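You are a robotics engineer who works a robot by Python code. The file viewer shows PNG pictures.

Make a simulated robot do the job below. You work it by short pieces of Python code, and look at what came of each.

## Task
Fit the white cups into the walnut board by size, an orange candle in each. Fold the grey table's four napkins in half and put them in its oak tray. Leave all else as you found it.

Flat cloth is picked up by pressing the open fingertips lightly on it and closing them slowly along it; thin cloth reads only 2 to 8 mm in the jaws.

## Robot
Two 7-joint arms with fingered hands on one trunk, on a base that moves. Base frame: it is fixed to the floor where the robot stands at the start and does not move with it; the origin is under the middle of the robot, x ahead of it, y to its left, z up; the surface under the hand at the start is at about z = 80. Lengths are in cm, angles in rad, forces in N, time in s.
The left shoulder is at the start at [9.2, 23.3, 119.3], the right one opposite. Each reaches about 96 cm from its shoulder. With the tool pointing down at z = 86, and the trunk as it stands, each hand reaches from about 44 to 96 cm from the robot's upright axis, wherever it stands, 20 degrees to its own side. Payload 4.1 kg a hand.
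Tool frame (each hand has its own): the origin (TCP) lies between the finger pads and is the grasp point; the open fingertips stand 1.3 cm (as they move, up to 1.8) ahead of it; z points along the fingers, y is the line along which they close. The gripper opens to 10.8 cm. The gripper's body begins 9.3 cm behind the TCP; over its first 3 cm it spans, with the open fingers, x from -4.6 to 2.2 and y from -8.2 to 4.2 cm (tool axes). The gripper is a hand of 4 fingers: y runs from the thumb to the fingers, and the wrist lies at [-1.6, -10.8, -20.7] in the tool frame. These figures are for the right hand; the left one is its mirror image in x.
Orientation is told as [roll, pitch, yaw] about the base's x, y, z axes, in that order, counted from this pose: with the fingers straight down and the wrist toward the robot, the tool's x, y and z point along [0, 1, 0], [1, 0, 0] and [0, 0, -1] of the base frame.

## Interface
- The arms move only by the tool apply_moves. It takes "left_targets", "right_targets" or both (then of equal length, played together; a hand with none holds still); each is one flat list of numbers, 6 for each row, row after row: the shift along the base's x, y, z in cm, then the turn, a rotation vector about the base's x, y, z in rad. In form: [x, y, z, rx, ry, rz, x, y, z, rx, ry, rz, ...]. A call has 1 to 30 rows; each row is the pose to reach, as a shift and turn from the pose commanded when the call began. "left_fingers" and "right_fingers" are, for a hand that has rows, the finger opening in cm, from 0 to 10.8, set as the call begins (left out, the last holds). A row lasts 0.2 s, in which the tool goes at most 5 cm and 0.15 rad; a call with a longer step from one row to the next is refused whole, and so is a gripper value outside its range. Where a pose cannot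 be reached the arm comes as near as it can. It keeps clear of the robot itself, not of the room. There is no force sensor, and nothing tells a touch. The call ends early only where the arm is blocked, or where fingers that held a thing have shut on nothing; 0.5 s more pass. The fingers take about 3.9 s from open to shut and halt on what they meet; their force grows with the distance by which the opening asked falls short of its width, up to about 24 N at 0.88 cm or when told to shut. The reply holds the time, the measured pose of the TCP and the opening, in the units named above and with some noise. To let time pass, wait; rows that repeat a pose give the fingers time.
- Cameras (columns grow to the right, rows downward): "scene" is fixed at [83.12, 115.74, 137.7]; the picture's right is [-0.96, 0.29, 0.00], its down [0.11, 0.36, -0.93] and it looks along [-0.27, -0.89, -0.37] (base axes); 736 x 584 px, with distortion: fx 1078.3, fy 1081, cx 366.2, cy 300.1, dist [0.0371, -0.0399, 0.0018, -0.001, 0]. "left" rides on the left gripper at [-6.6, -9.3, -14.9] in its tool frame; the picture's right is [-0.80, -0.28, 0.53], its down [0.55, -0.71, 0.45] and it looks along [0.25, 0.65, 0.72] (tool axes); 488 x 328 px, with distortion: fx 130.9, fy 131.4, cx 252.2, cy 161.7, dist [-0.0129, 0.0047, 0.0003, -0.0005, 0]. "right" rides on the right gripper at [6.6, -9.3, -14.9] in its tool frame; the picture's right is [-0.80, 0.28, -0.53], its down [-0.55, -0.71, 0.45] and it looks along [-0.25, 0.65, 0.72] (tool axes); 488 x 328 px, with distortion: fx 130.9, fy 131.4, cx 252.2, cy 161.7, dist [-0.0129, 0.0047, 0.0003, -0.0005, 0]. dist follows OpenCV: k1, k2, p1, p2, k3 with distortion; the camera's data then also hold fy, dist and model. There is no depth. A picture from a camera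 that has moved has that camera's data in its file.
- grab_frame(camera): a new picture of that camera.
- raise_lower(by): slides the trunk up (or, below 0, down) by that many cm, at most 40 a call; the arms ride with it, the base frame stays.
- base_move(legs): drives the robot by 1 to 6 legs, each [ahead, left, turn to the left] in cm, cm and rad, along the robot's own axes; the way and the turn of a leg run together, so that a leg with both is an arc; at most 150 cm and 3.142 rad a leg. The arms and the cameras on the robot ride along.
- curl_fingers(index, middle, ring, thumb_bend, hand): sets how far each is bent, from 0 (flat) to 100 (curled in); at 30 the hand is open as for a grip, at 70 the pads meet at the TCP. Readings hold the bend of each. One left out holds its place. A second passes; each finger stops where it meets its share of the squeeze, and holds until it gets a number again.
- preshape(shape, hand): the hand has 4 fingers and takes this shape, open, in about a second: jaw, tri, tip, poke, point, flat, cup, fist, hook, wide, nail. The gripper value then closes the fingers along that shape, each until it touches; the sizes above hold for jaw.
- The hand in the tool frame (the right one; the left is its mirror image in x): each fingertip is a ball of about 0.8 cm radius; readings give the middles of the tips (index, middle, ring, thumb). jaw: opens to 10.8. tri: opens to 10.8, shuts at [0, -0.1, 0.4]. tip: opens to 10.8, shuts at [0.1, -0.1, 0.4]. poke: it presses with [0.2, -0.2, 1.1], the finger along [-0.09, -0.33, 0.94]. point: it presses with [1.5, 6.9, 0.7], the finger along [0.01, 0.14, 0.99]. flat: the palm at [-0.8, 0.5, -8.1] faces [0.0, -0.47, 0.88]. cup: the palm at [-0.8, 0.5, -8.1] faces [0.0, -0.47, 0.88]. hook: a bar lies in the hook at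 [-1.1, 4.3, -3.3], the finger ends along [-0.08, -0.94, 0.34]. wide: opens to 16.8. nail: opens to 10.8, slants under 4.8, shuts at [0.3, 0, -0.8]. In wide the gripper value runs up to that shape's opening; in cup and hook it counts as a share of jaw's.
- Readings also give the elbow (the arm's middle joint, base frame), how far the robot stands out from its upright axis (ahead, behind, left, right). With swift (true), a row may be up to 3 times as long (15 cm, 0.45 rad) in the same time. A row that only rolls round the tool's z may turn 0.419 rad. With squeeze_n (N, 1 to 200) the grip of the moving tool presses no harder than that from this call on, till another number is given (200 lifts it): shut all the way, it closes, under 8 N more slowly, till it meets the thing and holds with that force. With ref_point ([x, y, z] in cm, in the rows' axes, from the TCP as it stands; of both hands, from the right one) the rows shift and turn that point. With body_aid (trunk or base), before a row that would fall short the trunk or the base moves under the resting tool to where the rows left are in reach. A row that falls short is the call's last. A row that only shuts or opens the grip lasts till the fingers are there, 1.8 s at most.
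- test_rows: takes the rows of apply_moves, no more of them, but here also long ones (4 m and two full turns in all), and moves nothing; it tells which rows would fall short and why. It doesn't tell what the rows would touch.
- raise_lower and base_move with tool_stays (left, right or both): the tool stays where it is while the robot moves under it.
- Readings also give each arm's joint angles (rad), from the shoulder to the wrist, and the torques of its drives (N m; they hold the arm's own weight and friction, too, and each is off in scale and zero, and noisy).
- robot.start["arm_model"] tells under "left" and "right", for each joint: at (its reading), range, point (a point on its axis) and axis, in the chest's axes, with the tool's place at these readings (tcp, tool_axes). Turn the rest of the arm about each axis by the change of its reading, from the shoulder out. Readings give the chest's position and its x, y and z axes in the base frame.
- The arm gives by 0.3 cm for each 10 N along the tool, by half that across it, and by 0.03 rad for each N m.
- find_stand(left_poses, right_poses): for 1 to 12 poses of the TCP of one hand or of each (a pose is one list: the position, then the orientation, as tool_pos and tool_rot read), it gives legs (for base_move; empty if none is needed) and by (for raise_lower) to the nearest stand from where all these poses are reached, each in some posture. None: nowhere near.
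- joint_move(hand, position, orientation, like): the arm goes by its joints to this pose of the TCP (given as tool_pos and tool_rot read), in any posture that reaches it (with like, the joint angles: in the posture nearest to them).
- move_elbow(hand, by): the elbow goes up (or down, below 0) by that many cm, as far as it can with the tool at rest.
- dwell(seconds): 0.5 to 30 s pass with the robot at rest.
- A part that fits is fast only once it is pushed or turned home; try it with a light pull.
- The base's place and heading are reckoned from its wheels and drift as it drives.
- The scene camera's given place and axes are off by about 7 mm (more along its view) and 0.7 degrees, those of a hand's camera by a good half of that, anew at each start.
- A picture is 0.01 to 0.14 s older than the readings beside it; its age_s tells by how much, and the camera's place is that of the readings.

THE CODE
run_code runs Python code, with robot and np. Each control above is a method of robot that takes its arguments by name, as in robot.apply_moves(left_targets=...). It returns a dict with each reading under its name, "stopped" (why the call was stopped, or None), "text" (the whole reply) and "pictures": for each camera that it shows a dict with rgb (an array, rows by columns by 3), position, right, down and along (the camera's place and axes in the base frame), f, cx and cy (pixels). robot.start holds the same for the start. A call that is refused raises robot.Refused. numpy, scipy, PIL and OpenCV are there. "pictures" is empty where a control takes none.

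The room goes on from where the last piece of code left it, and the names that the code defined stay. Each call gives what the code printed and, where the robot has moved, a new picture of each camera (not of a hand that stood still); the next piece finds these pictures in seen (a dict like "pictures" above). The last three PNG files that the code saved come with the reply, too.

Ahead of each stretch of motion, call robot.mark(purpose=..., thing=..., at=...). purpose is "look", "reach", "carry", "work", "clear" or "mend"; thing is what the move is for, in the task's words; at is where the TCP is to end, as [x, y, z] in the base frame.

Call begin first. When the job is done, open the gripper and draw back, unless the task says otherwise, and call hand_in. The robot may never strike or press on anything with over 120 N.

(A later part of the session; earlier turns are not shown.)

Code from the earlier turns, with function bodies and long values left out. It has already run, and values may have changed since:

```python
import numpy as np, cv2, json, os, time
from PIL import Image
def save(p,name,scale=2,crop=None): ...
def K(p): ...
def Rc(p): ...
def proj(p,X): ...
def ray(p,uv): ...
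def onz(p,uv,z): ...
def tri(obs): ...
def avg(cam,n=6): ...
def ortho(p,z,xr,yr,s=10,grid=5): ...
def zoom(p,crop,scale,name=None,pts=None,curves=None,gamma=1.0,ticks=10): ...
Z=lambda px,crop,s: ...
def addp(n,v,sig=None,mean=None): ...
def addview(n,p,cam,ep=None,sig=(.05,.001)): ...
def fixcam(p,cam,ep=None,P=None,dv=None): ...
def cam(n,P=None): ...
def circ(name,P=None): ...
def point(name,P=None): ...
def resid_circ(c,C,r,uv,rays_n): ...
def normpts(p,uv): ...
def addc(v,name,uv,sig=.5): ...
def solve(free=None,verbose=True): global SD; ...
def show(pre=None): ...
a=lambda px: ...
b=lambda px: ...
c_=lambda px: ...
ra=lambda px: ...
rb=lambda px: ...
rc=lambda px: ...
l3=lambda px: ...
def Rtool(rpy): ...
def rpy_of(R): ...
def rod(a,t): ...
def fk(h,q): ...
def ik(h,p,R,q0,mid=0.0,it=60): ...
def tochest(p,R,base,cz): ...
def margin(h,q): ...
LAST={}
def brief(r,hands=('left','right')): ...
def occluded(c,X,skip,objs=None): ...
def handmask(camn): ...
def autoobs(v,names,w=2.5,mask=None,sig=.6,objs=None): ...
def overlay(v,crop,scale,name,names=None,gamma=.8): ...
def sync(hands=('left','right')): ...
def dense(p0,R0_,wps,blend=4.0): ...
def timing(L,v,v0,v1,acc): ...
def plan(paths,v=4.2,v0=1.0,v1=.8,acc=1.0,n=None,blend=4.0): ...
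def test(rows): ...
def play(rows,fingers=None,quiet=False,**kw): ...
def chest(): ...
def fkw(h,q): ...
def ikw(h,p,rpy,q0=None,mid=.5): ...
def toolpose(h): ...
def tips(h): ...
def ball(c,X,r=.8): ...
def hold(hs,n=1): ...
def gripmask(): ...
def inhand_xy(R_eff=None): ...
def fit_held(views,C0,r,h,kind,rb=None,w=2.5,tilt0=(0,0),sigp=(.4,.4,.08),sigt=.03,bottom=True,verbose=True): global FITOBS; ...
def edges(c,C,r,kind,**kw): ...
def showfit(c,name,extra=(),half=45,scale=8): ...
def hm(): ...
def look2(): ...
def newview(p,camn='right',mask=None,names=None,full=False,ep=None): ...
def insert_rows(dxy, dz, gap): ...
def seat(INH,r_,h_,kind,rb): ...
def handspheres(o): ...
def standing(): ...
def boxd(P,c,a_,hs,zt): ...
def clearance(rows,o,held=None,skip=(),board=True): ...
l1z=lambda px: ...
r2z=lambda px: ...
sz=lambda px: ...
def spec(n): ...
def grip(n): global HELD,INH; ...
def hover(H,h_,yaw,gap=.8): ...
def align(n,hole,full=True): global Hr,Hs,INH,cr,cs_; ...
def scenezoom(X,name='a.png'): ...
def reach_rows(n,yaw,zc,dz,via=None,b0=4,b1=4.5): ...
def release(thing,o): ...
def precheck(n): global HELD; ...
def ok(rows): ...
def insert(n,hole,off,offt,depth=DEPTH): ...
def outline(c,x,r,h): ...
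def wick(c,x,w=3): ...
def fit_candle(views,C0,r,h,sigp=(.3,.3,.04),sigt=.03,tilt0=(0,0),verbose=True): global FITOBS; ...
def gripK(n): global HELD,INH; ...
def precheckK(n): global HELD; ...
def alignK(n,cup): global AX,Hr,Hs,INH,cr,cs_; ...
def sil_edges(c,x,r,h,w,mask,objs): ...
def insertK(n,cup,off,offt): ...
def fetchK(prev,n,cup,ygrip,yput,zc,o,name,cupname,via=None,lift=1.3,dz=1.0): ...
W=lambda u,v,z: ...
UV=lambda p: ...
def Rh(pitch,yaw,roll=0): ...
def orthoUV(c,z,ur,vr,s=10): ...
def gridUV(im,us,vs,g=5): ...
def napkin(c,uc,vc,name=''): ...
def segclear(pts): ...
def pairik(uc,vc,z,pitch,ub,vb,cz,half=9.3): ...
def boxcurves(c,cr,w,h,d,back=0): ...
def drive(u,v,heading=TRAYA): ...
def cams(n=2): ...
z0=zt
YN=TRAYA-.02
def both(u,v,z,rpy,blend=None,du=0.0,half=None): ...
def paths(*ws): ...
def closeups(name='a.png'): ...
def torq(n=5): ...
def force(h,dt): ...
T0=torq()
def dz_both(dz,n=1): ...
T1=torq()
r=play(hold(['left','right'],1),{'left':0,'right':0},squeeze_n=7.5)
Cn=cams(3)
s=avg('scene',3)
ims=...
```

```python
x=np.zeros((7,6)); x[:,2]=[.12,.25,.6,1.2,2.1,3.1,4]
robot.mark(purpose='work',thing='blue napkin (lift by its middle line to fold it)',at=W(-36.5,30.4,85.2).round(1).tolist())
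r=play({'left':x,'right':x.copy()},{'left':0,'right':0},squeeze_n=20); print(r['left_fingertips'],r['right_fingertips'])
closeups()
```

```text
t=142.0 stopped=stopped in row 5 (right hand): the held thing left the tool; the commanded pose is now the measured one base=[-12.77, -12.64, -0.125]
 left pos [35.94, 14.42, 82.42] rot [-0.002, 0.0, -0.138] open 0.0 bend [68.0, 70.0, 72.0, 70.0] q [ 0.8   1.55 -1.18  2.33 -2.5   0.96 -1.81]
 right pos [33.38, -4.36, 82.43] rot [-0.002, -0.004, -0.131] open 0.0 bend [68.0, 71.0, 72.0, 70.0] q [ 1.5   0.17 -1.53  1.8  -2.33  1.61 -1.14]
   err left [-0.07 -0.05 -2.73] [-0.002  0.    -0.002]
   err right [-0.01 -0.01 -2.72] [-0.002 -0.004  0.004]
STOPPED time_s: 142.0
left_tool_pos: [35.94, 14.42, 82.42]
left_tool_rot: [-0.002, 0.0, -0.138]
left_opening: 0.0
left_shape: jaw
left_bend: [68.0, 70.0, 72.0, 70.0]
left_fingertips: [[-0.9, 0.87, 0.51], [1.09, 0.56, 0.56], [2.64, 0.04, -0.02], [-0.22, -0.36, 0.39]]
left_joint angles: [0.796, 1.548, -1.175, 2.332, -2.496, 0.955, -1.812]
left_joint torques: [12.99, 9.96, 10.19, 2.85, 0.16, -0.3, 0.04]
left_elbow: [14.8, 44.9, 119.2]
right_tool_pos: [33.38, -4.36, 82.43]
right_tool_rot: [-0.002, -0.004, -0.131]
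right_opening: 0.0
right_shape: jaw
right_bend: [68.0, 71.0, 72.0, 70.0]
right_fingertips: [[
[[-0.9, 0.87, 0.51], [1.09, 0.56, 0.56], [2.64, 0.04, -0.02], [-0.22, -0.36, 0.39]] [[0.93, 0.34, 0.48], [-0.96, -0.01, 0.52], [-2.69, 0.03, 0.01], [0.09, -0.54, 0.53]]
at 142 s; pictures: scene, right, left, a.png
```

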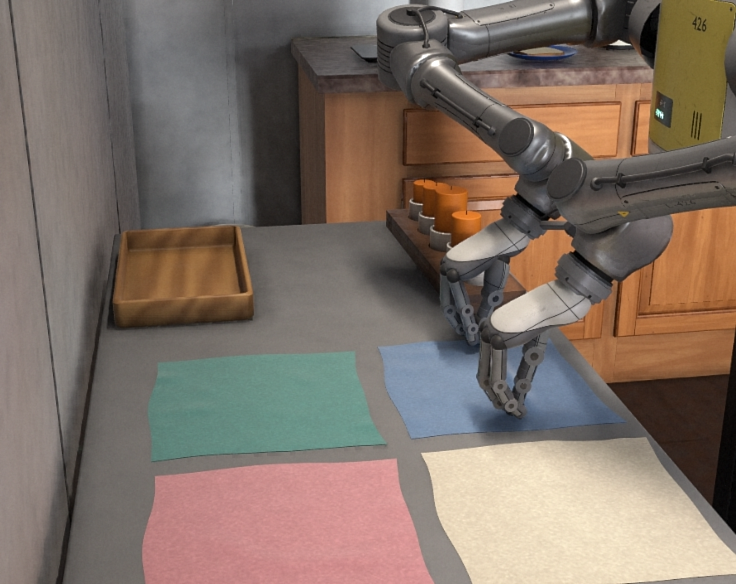

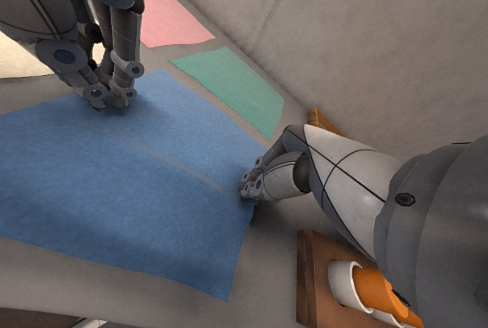

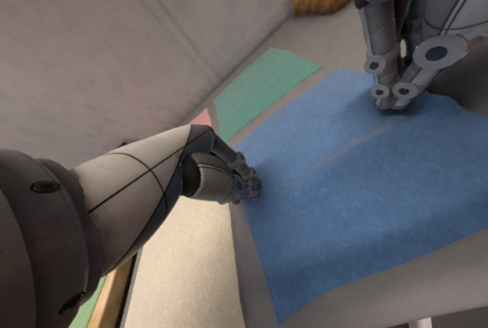

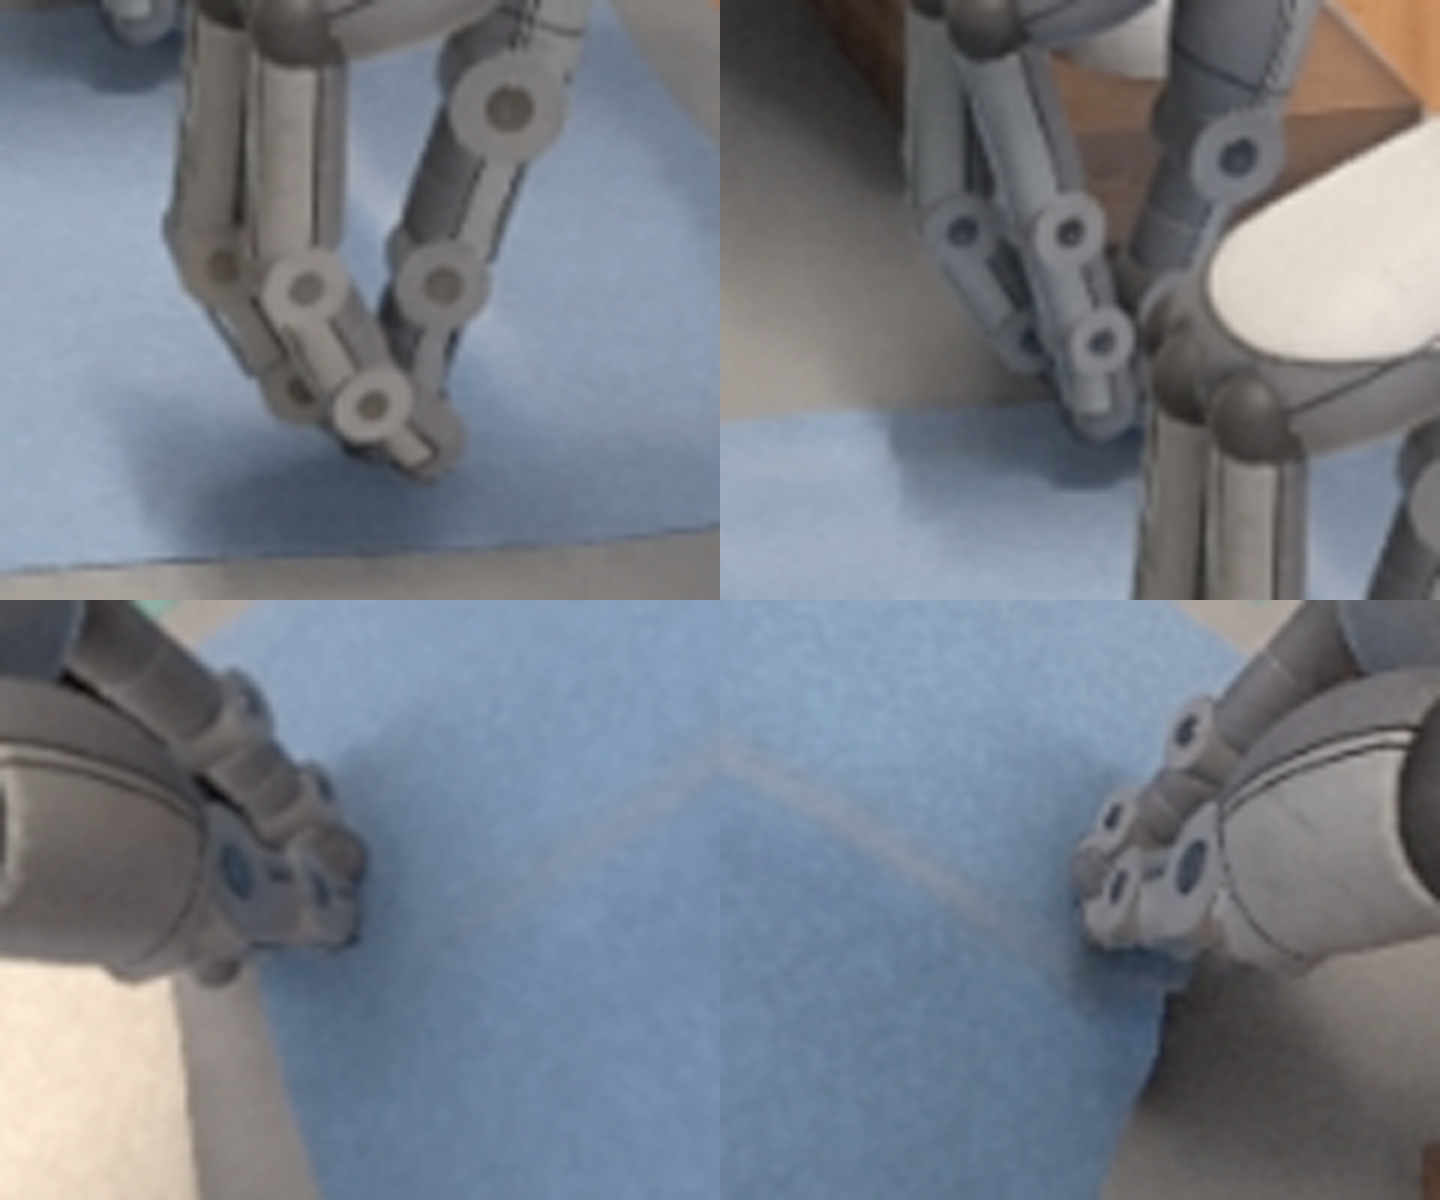

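```python
Cn=cams(4); s=avg('scene',4); cs_=fixcam(s,'scene')
def enh(im,k=3):
    f=cv2.GaussianBlur(im.astype(np.float32),(0,0),2); m=cv2.GaussianBlur(f,(0,0),40); return np.clip(128+k*(f-m),0,255).astype(np.uint8)
a_=zoom(s,(360,320,640,450),5,None,ticks=0); Image.fromarray(np.concatenate([a_,enh(a_,4)],0)).save('a.png')
b_=zoom(Cn['left'],(230,40,488,328),3,None,ticks=0); c_=zoom(Cn['right'],(0,40,290,328),3,None,ticks=0); d_=np.concatenate([b_,c_],1)
Image.fromarray(d_).save('b.png'); Image.fromarray(enh(d_,6)).save('c.png')
```

```text
at 144 s; pictures: a.png, b.png, c.png
```

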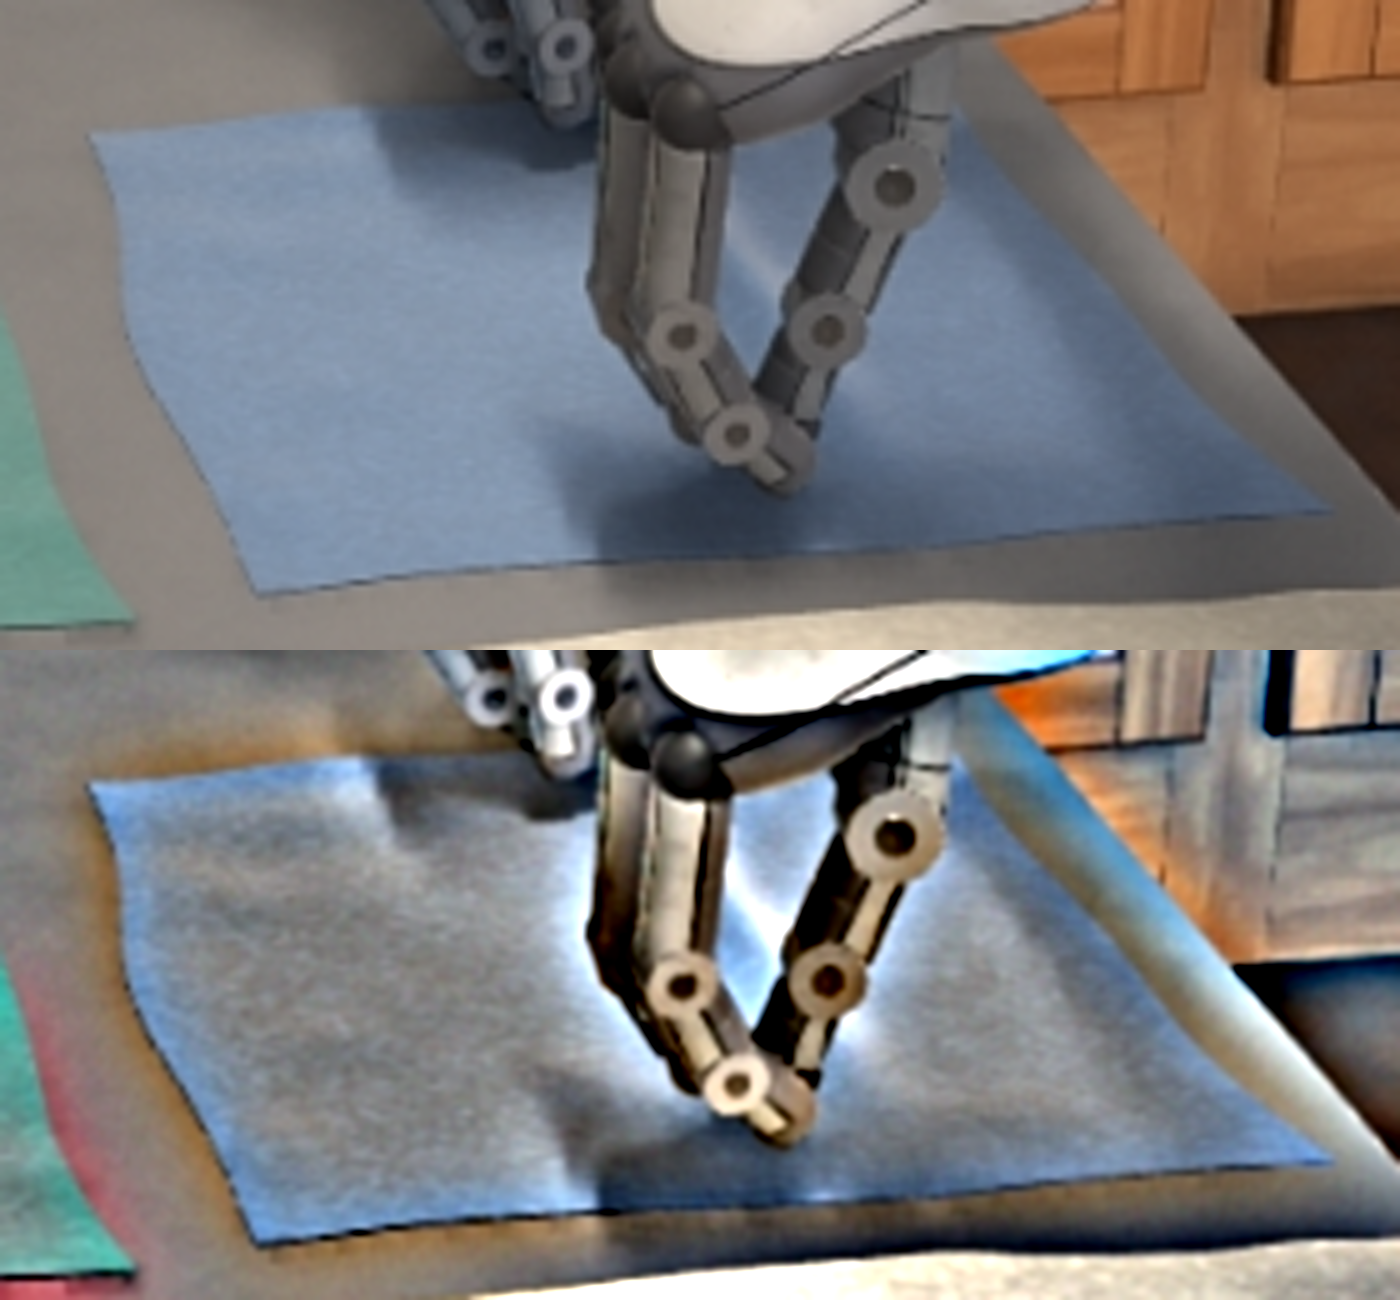

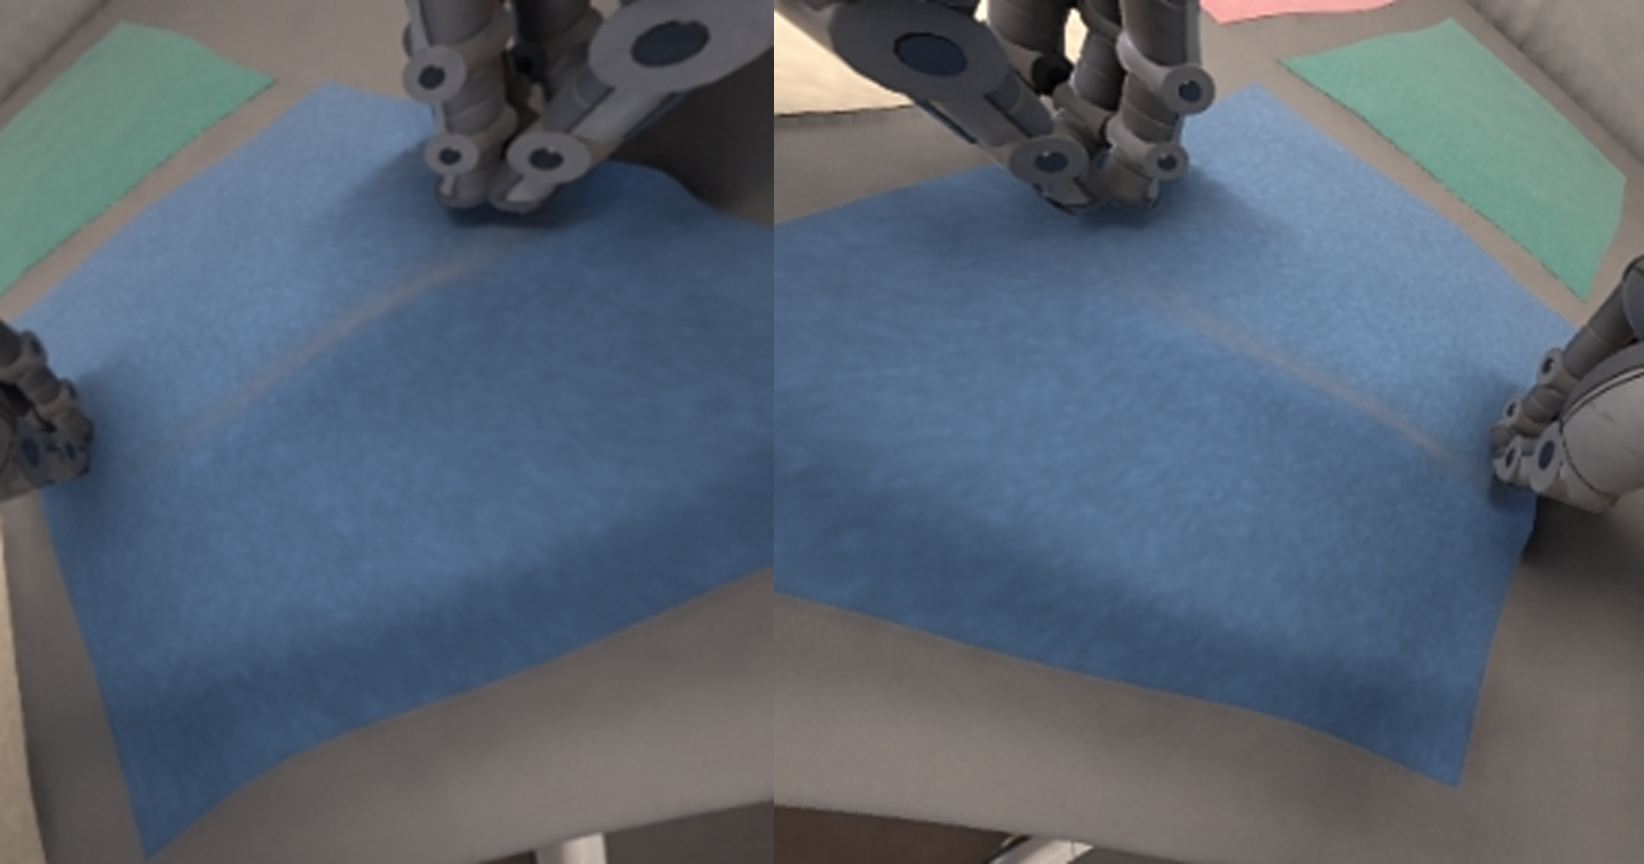

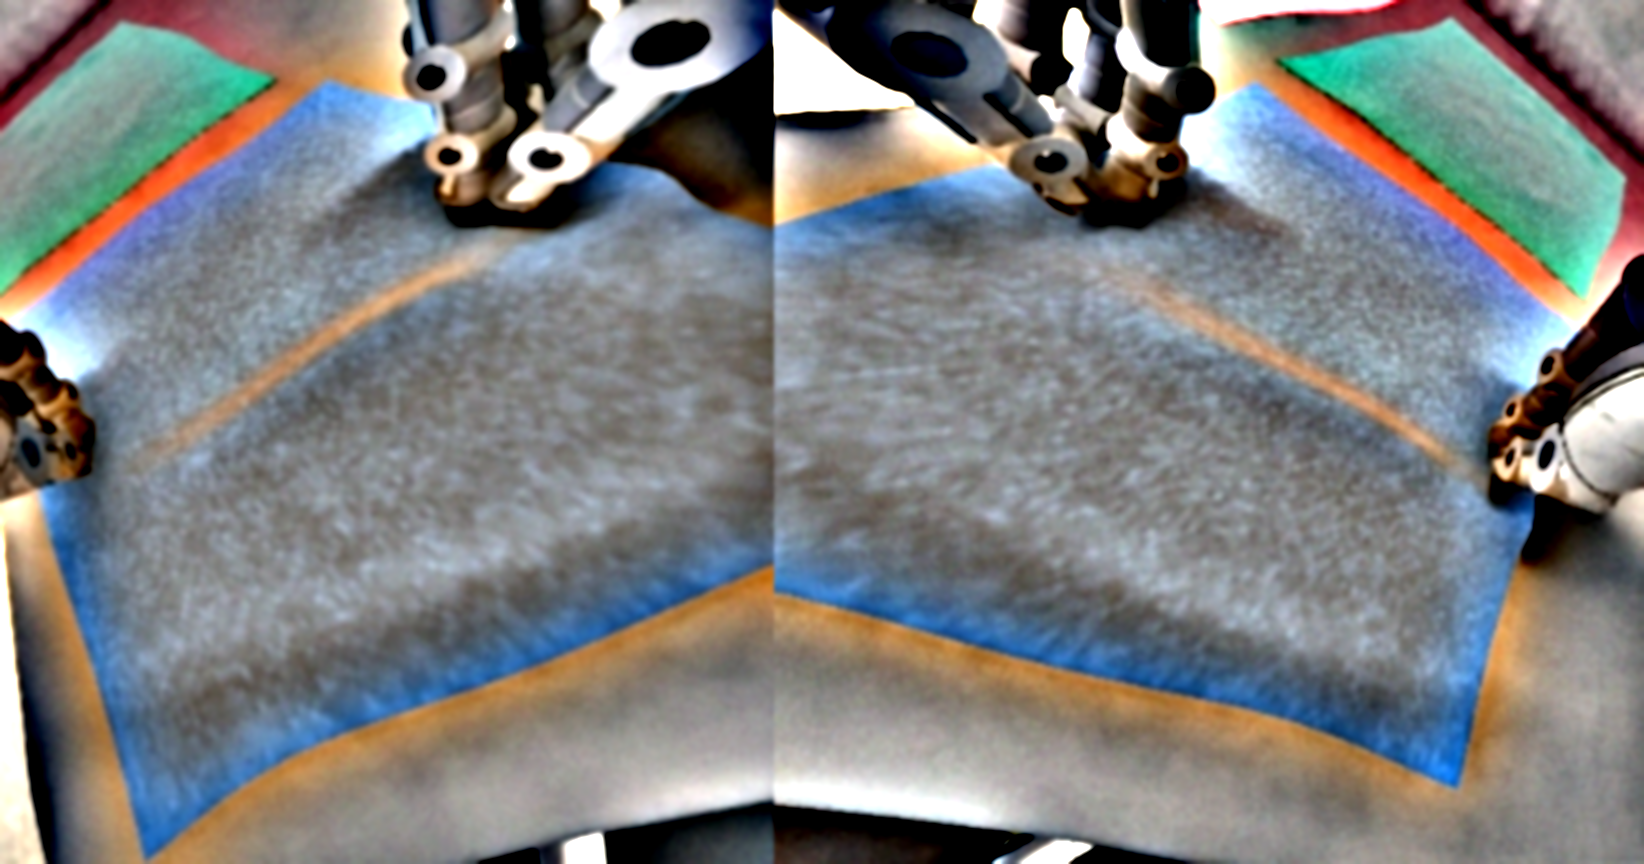

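```python
def wrench(h,dt):
    q=np.array(LAST[h+'_joint angles']); p,R,pts=fkw(h,q); ax=fk(h,q)[3]@chest()[1].T
    J=np.c_[np.cross(ax,(p-pts)/100),ax]; w=np.array([.4,.4,.4,.5,1,1.5,1.5])[:,None]
    return -np.linalg.lstsq(np.r_[J*w,np.diag([.03,.03,0,.2,.2,.5])],np.r_[dt*w[:,0],np.zeros(6)],rcond=None)[0]
for h in T0: print(h,wrench(h,T1[h]-T0[h]).round(2))
sync(); ZP=81.2; rp=(0,-.008,YN)
up=both(-35.9,39.9,83.6,rp,1,du=.05); dn=both(-35.9,39.9,ZP,rp,du=.05)
ra_=plan(paths(up),n=11,v=1); 
robot.mark(purpose='mend',thing='blue napkin (first pinch missed)',at=dn['right'][0].round(1).tolist())
r=play(ra_,{'left':7.5,'right':7.5},squeeze_n=200); T0=torq()
rows=plan(paths(dn),v=.9,v0=.6,v1=.15,acc=.2); r=play(rows); T1=torq(); print(r['left_fingertips'],r['right_fingertips'])
for h in T0: print(h,wrench(h,T1[h]-T0[h]).round(2))
closeups()
```

```text
left [-2.49 -0.74  5.64  0.38 -0.51  0.36]
right [-1.26  0.02  5.02  0.14 -0.39  0.01]
t=147.0 stopped=None base=[-12.77, -12.64, -0.125]
 left pos [36.18, 14.43, 83.56] rot [-0.004, -0.007, -0.14] open 7.71 bend [42.0, 42.0, 42.0, 41.0] q [ 0.81  1.57 -1.16  2.34 -2.47  0.95 -1.82]
 right pos [33.91, -4.46, 83.56] rot [-0.002, -0.002, -0.131] open 7.75 bend [42.0, 42.0, 42.0, 41.0] q [ 1.52  0.19 -1.52  1.8  -2.31  1.61 -1.16]
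   err left [-0.04 -0.02 -0.04] [-0.004  0.002 -0.005]
   err right [-0.02 -0.04 -0.04] [-0.001  0.006  0.005]
t=148.5 stopped=None base=[-12.77, -12.64, -0.125]
 left pos [36.21, 14.43, 81.33] rot [-0.004, -0.009, -0.14] open 7.63 bend [43.0, 43.0, 44.0, 41.0] q [ 0.77  1.53 -1.18  2.32 -2.54  0.95 -1.8 ]
 right pos [33.97, -4.41, 81.31] rot [-0.002, -0.007, -0.131] open 7.72 bend [42.0, 43.0, 42.0, 41.0] q [ 1.49  0.17 -1.55  1.78 -2.35  1.59 -1.14]
   err left [-0.01 -0.02  0.13] [-0.004 -0.    -0.005]
   err right [0.04 0.01 0.11] [-0.002  0.001  0.004]
[[-0.93, 4.42, 0.41], [1.02, 4.45, 0.39], [2.78, 4.48, 0.08], [0.49, -4.44, 0.29]] [[0.89, 4.57, 0.5], [-0.86, 4.42, 0.5], [-2.78, 4.6, 0.03], [-0.55, -4.52, 0.23]]
left [ 4.85 -2.33  1.79  0.44  1.04 -0.05]
right [0.94 0.32 5.31 0.   0.4  0.02]
at 148 s; pictures: scene, right, left, a.png
```

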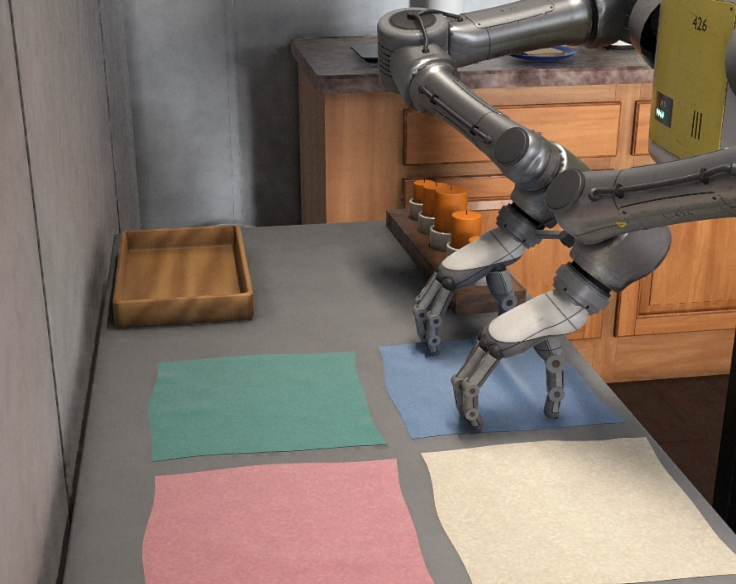

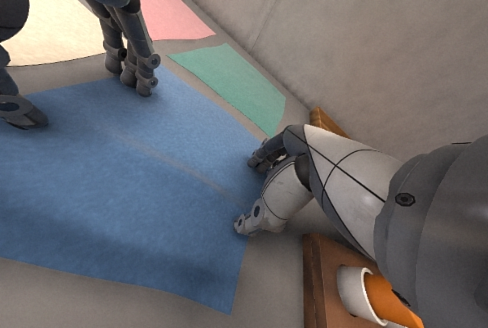

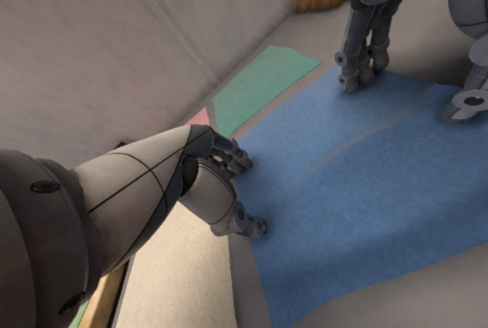

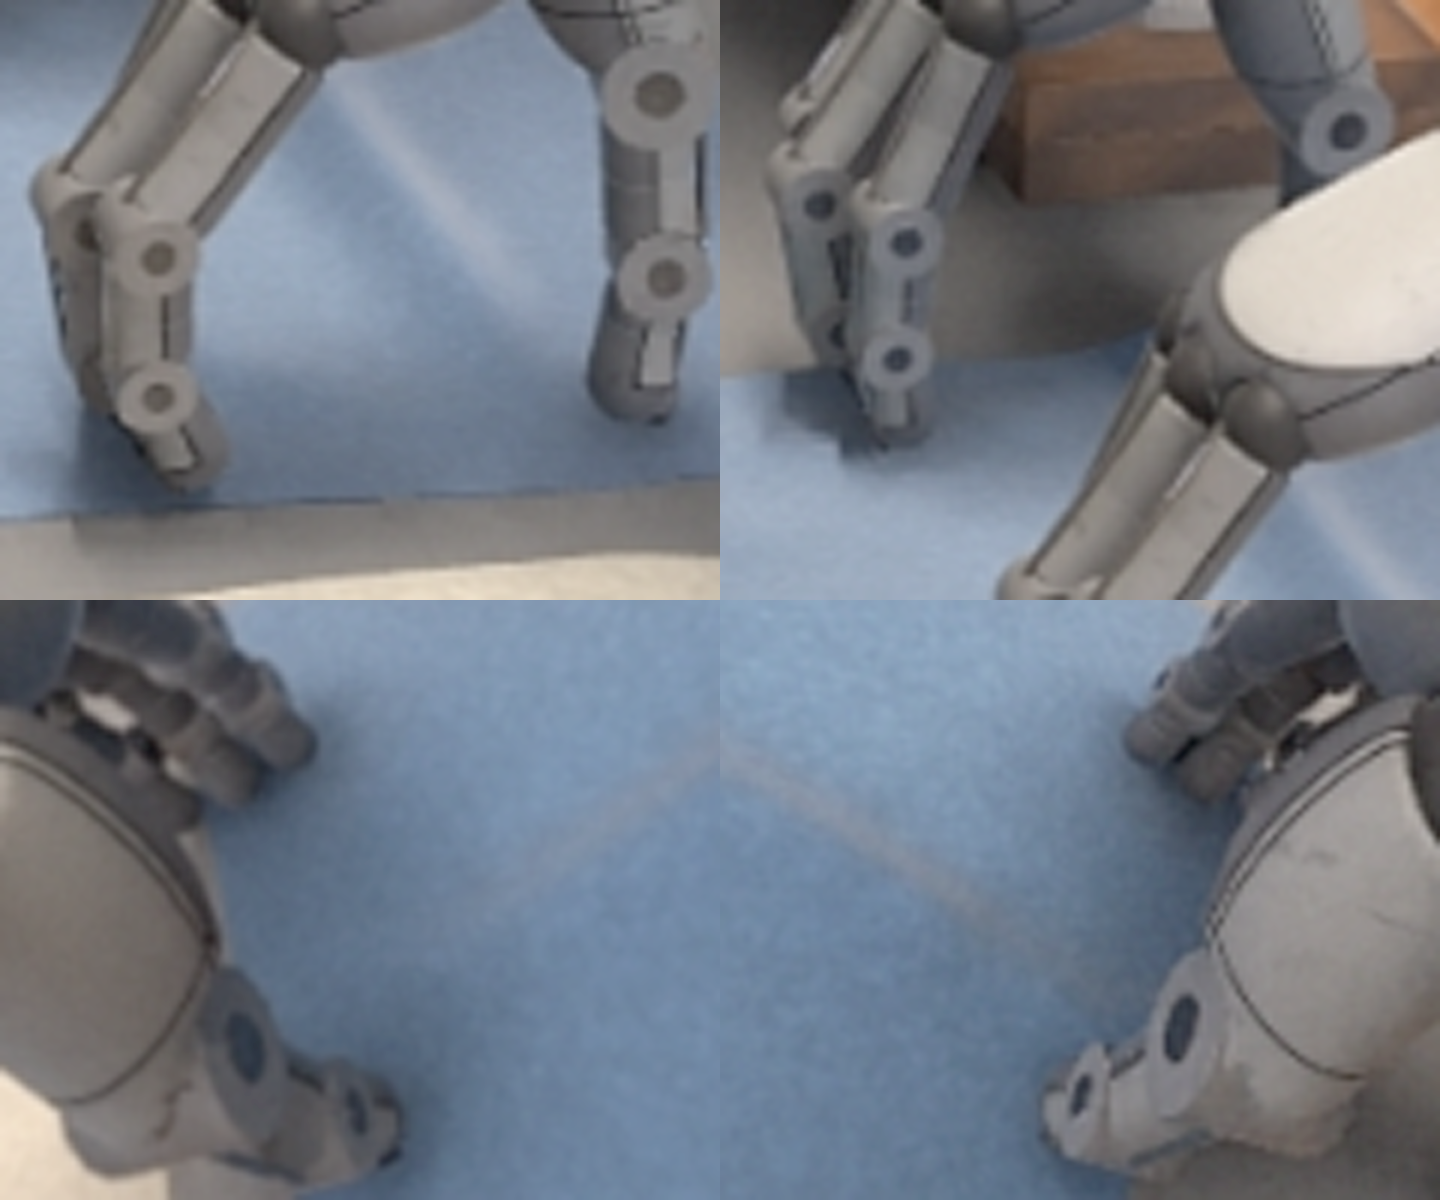

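```python
robot.mark(purpose='work',thing='blue napkin (pinch its middle line)',at=dn['right'][0].round(1).tolist())
r=play(hold(['left','right'],1),{'left':3.5,'right':3.5}); print(r['left_fingertips'],r['right_fingertips'])
def state(name='b.png',uc=-36,vc=40):
    Cn=cams(2); ims=[gridUV(*orthoUV(Cn[k],z0,(uc-17,uc+17),(vc-17,vc+17),20),g=2) for k in ('left','right')]
    Image.fromarray(np.concatenate(ims,1)).save(name); return Cn
closeups(); Cn=state()
```

```text
t=149.4 stopped=None base=[-12.76, -12.64, -0.125]
 left pos [36.18, 14.44, 81.23] rot [-0.004, -0.007, -0.14] open 2.69 bend [70.0, 65.0, 57.0, 86.0] q [ 0.77  1.53 -1.18  2.32 -2.54  0.95 -1.8 ]
 right pos [33.95, -4.42, 81.18] rot [-0.002, -0.003, -0.131] open 2.9 bend [68.0, 64.0, 54.0, 87.0] q [ 1.49  0.17 -1.55  1.78 -2.35  1.59 -1.14]
   err left [-0.04 -0.01  0.03] [-0.004  0.002 -0.005]
   err right [ 0.02 -0.   -0.02] [-0.001  0.005  0.005]
[[-0.71, 1.19, 0.07], [1.01, 1.75, 0.13], [2.71, 2.53, 0.05], [-0.26, 0.07, -0.36]] [[0.78, 1.41, 0.11], [-1.04, 1.9, 0.07], [-2.65, 2.96, 0.05], [0.37, -0.02, -0.5]]
at 150 s; pictures: scene, right, left, a.png, b.png
```

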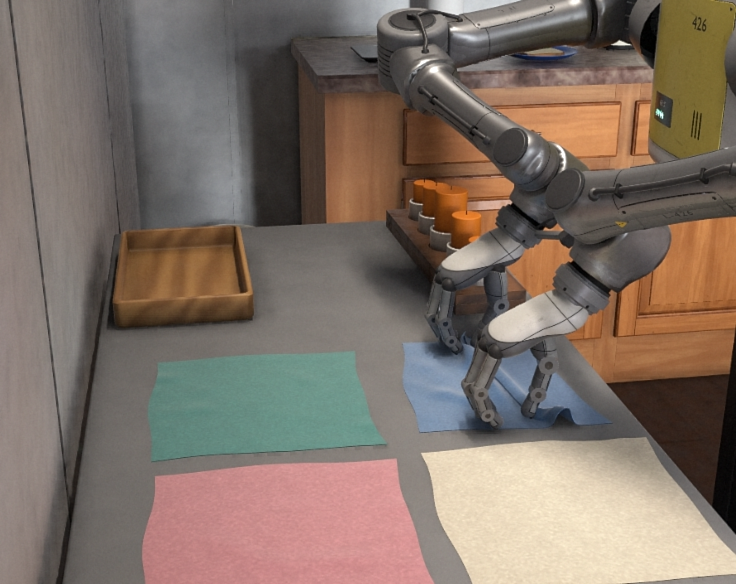

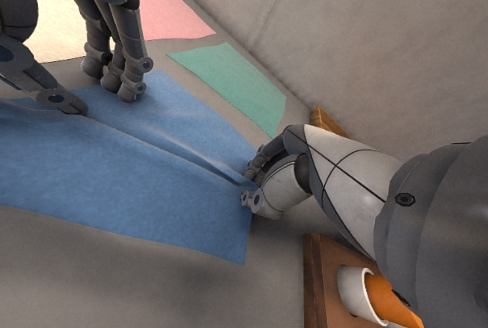

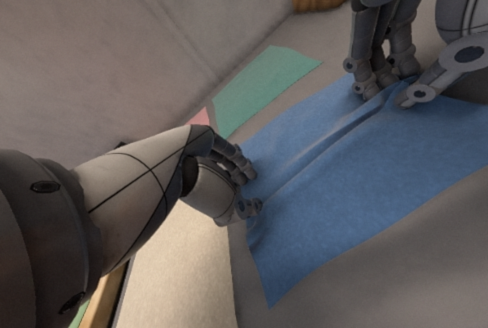

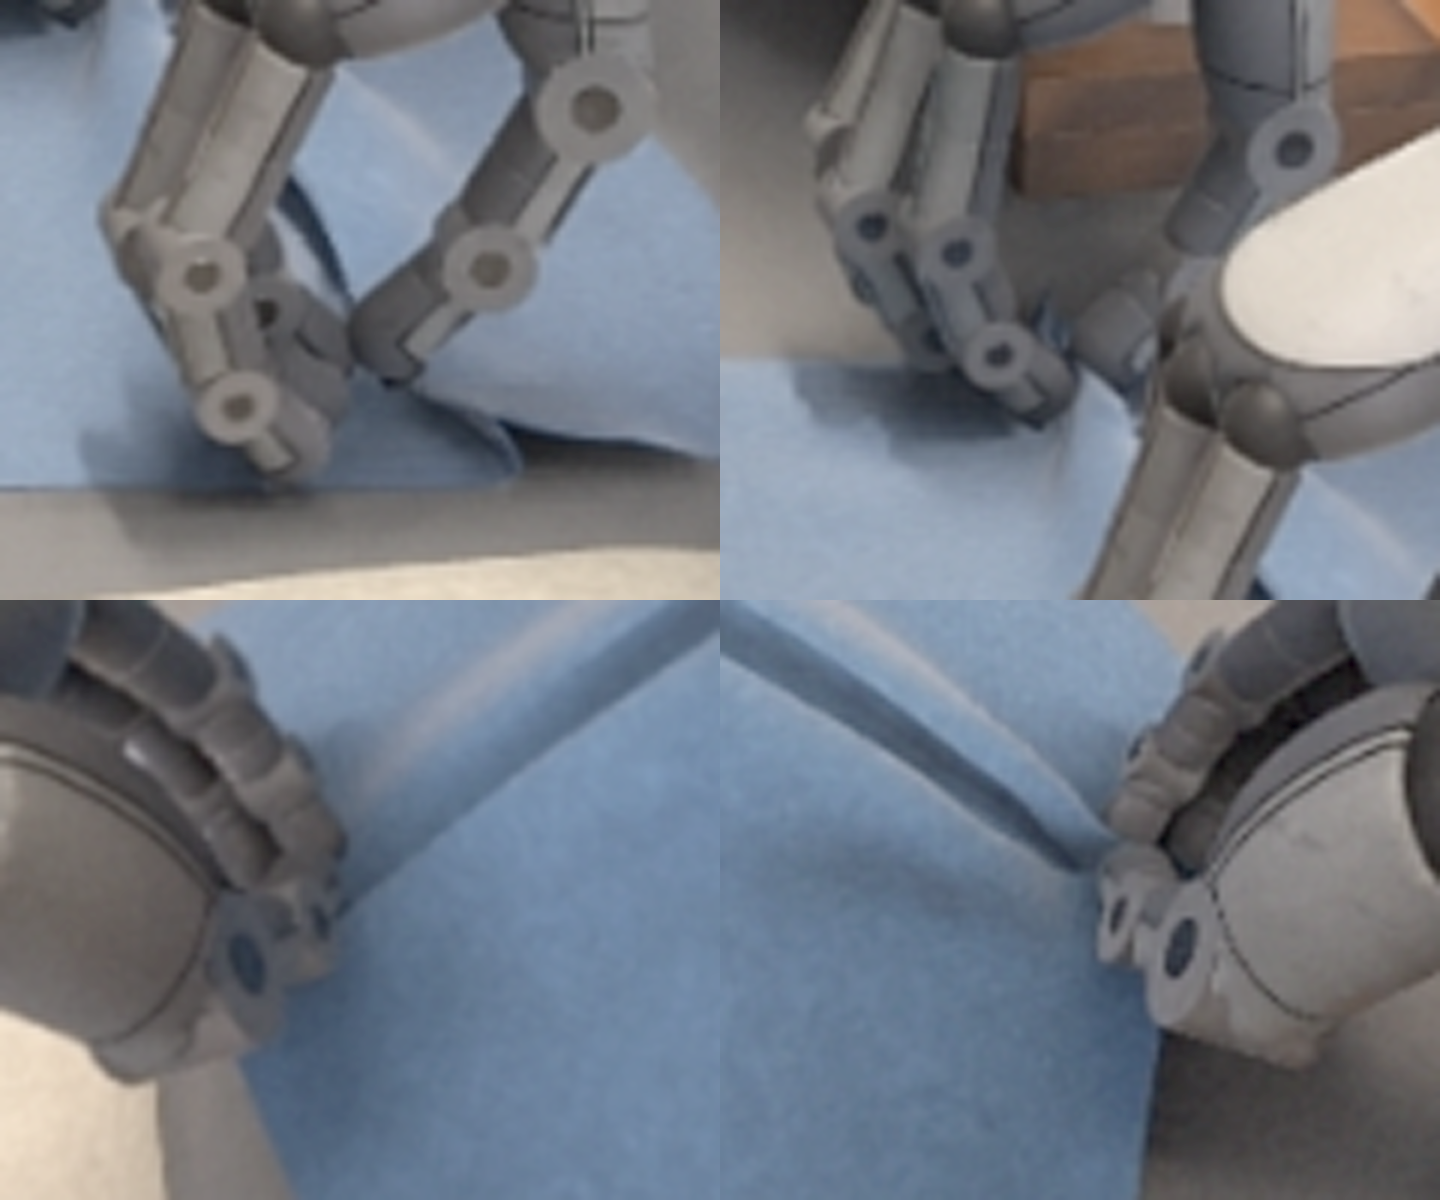

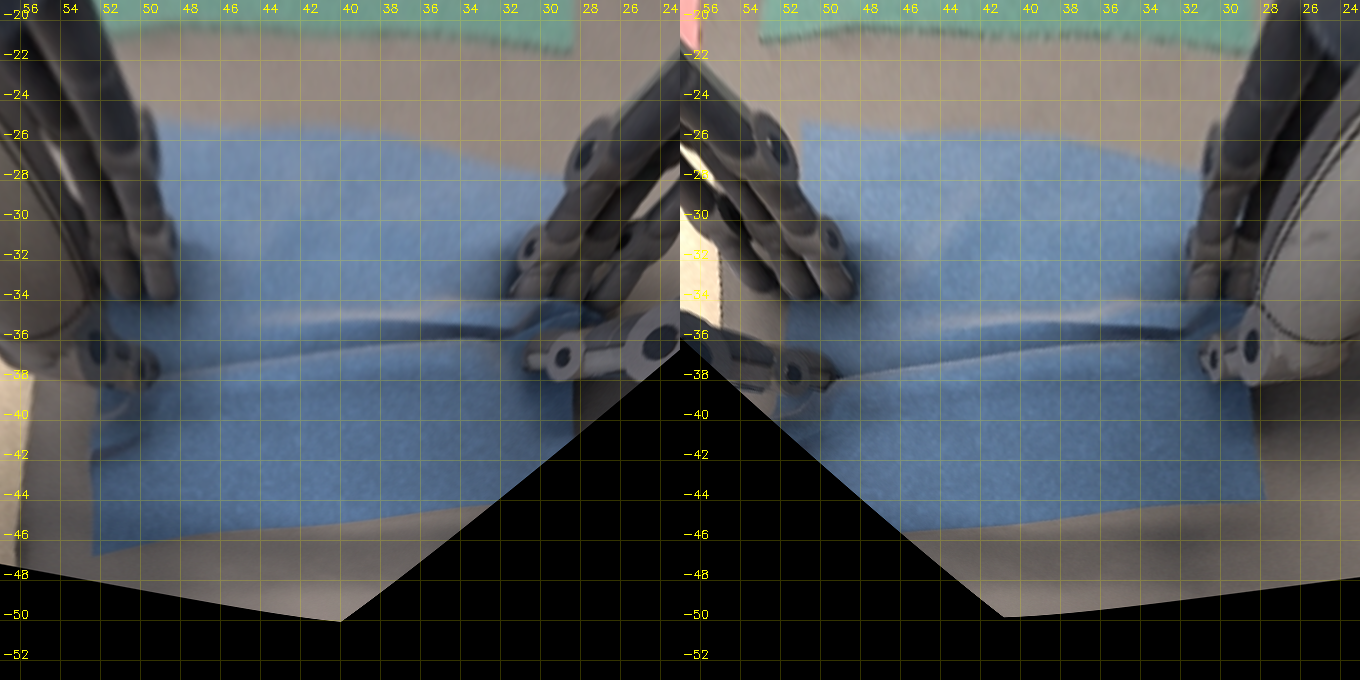

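```python
r=robot.grab_frame(camera='scene'); print({k:v for k,v in r.items() if k not in ('pictures','text')}.keys()); print(r['text'][:300])
Cn=cams(4); s=avg('scene',4)
zoom(s,(395,310,625,445),6,'a.png',gamma=.8,ticks=0)
Image.fromarray(np.concatenate([zoom(Cn['left'],(330,40,470,150),6,None,gamma=.7,ticks=0),zoom(Cn['right'],(30,50,170,160),6,None,gamma=.7,ticks=0)],1)).save('b.png')
Image.fromarray(np.concatenate([zoom(Cn['left'],(215,150,315,260),8,None,gamma=.7,ticks=0),zoom(Cn['right'],(190,140,290,250),8,None,gamma=.7,ticks=0)],1)).save('c.png')
```

```text
dict_keys(['stopped', 'taken'])
taken
at 151 s; pictures: a.png, b.png, c.png
```

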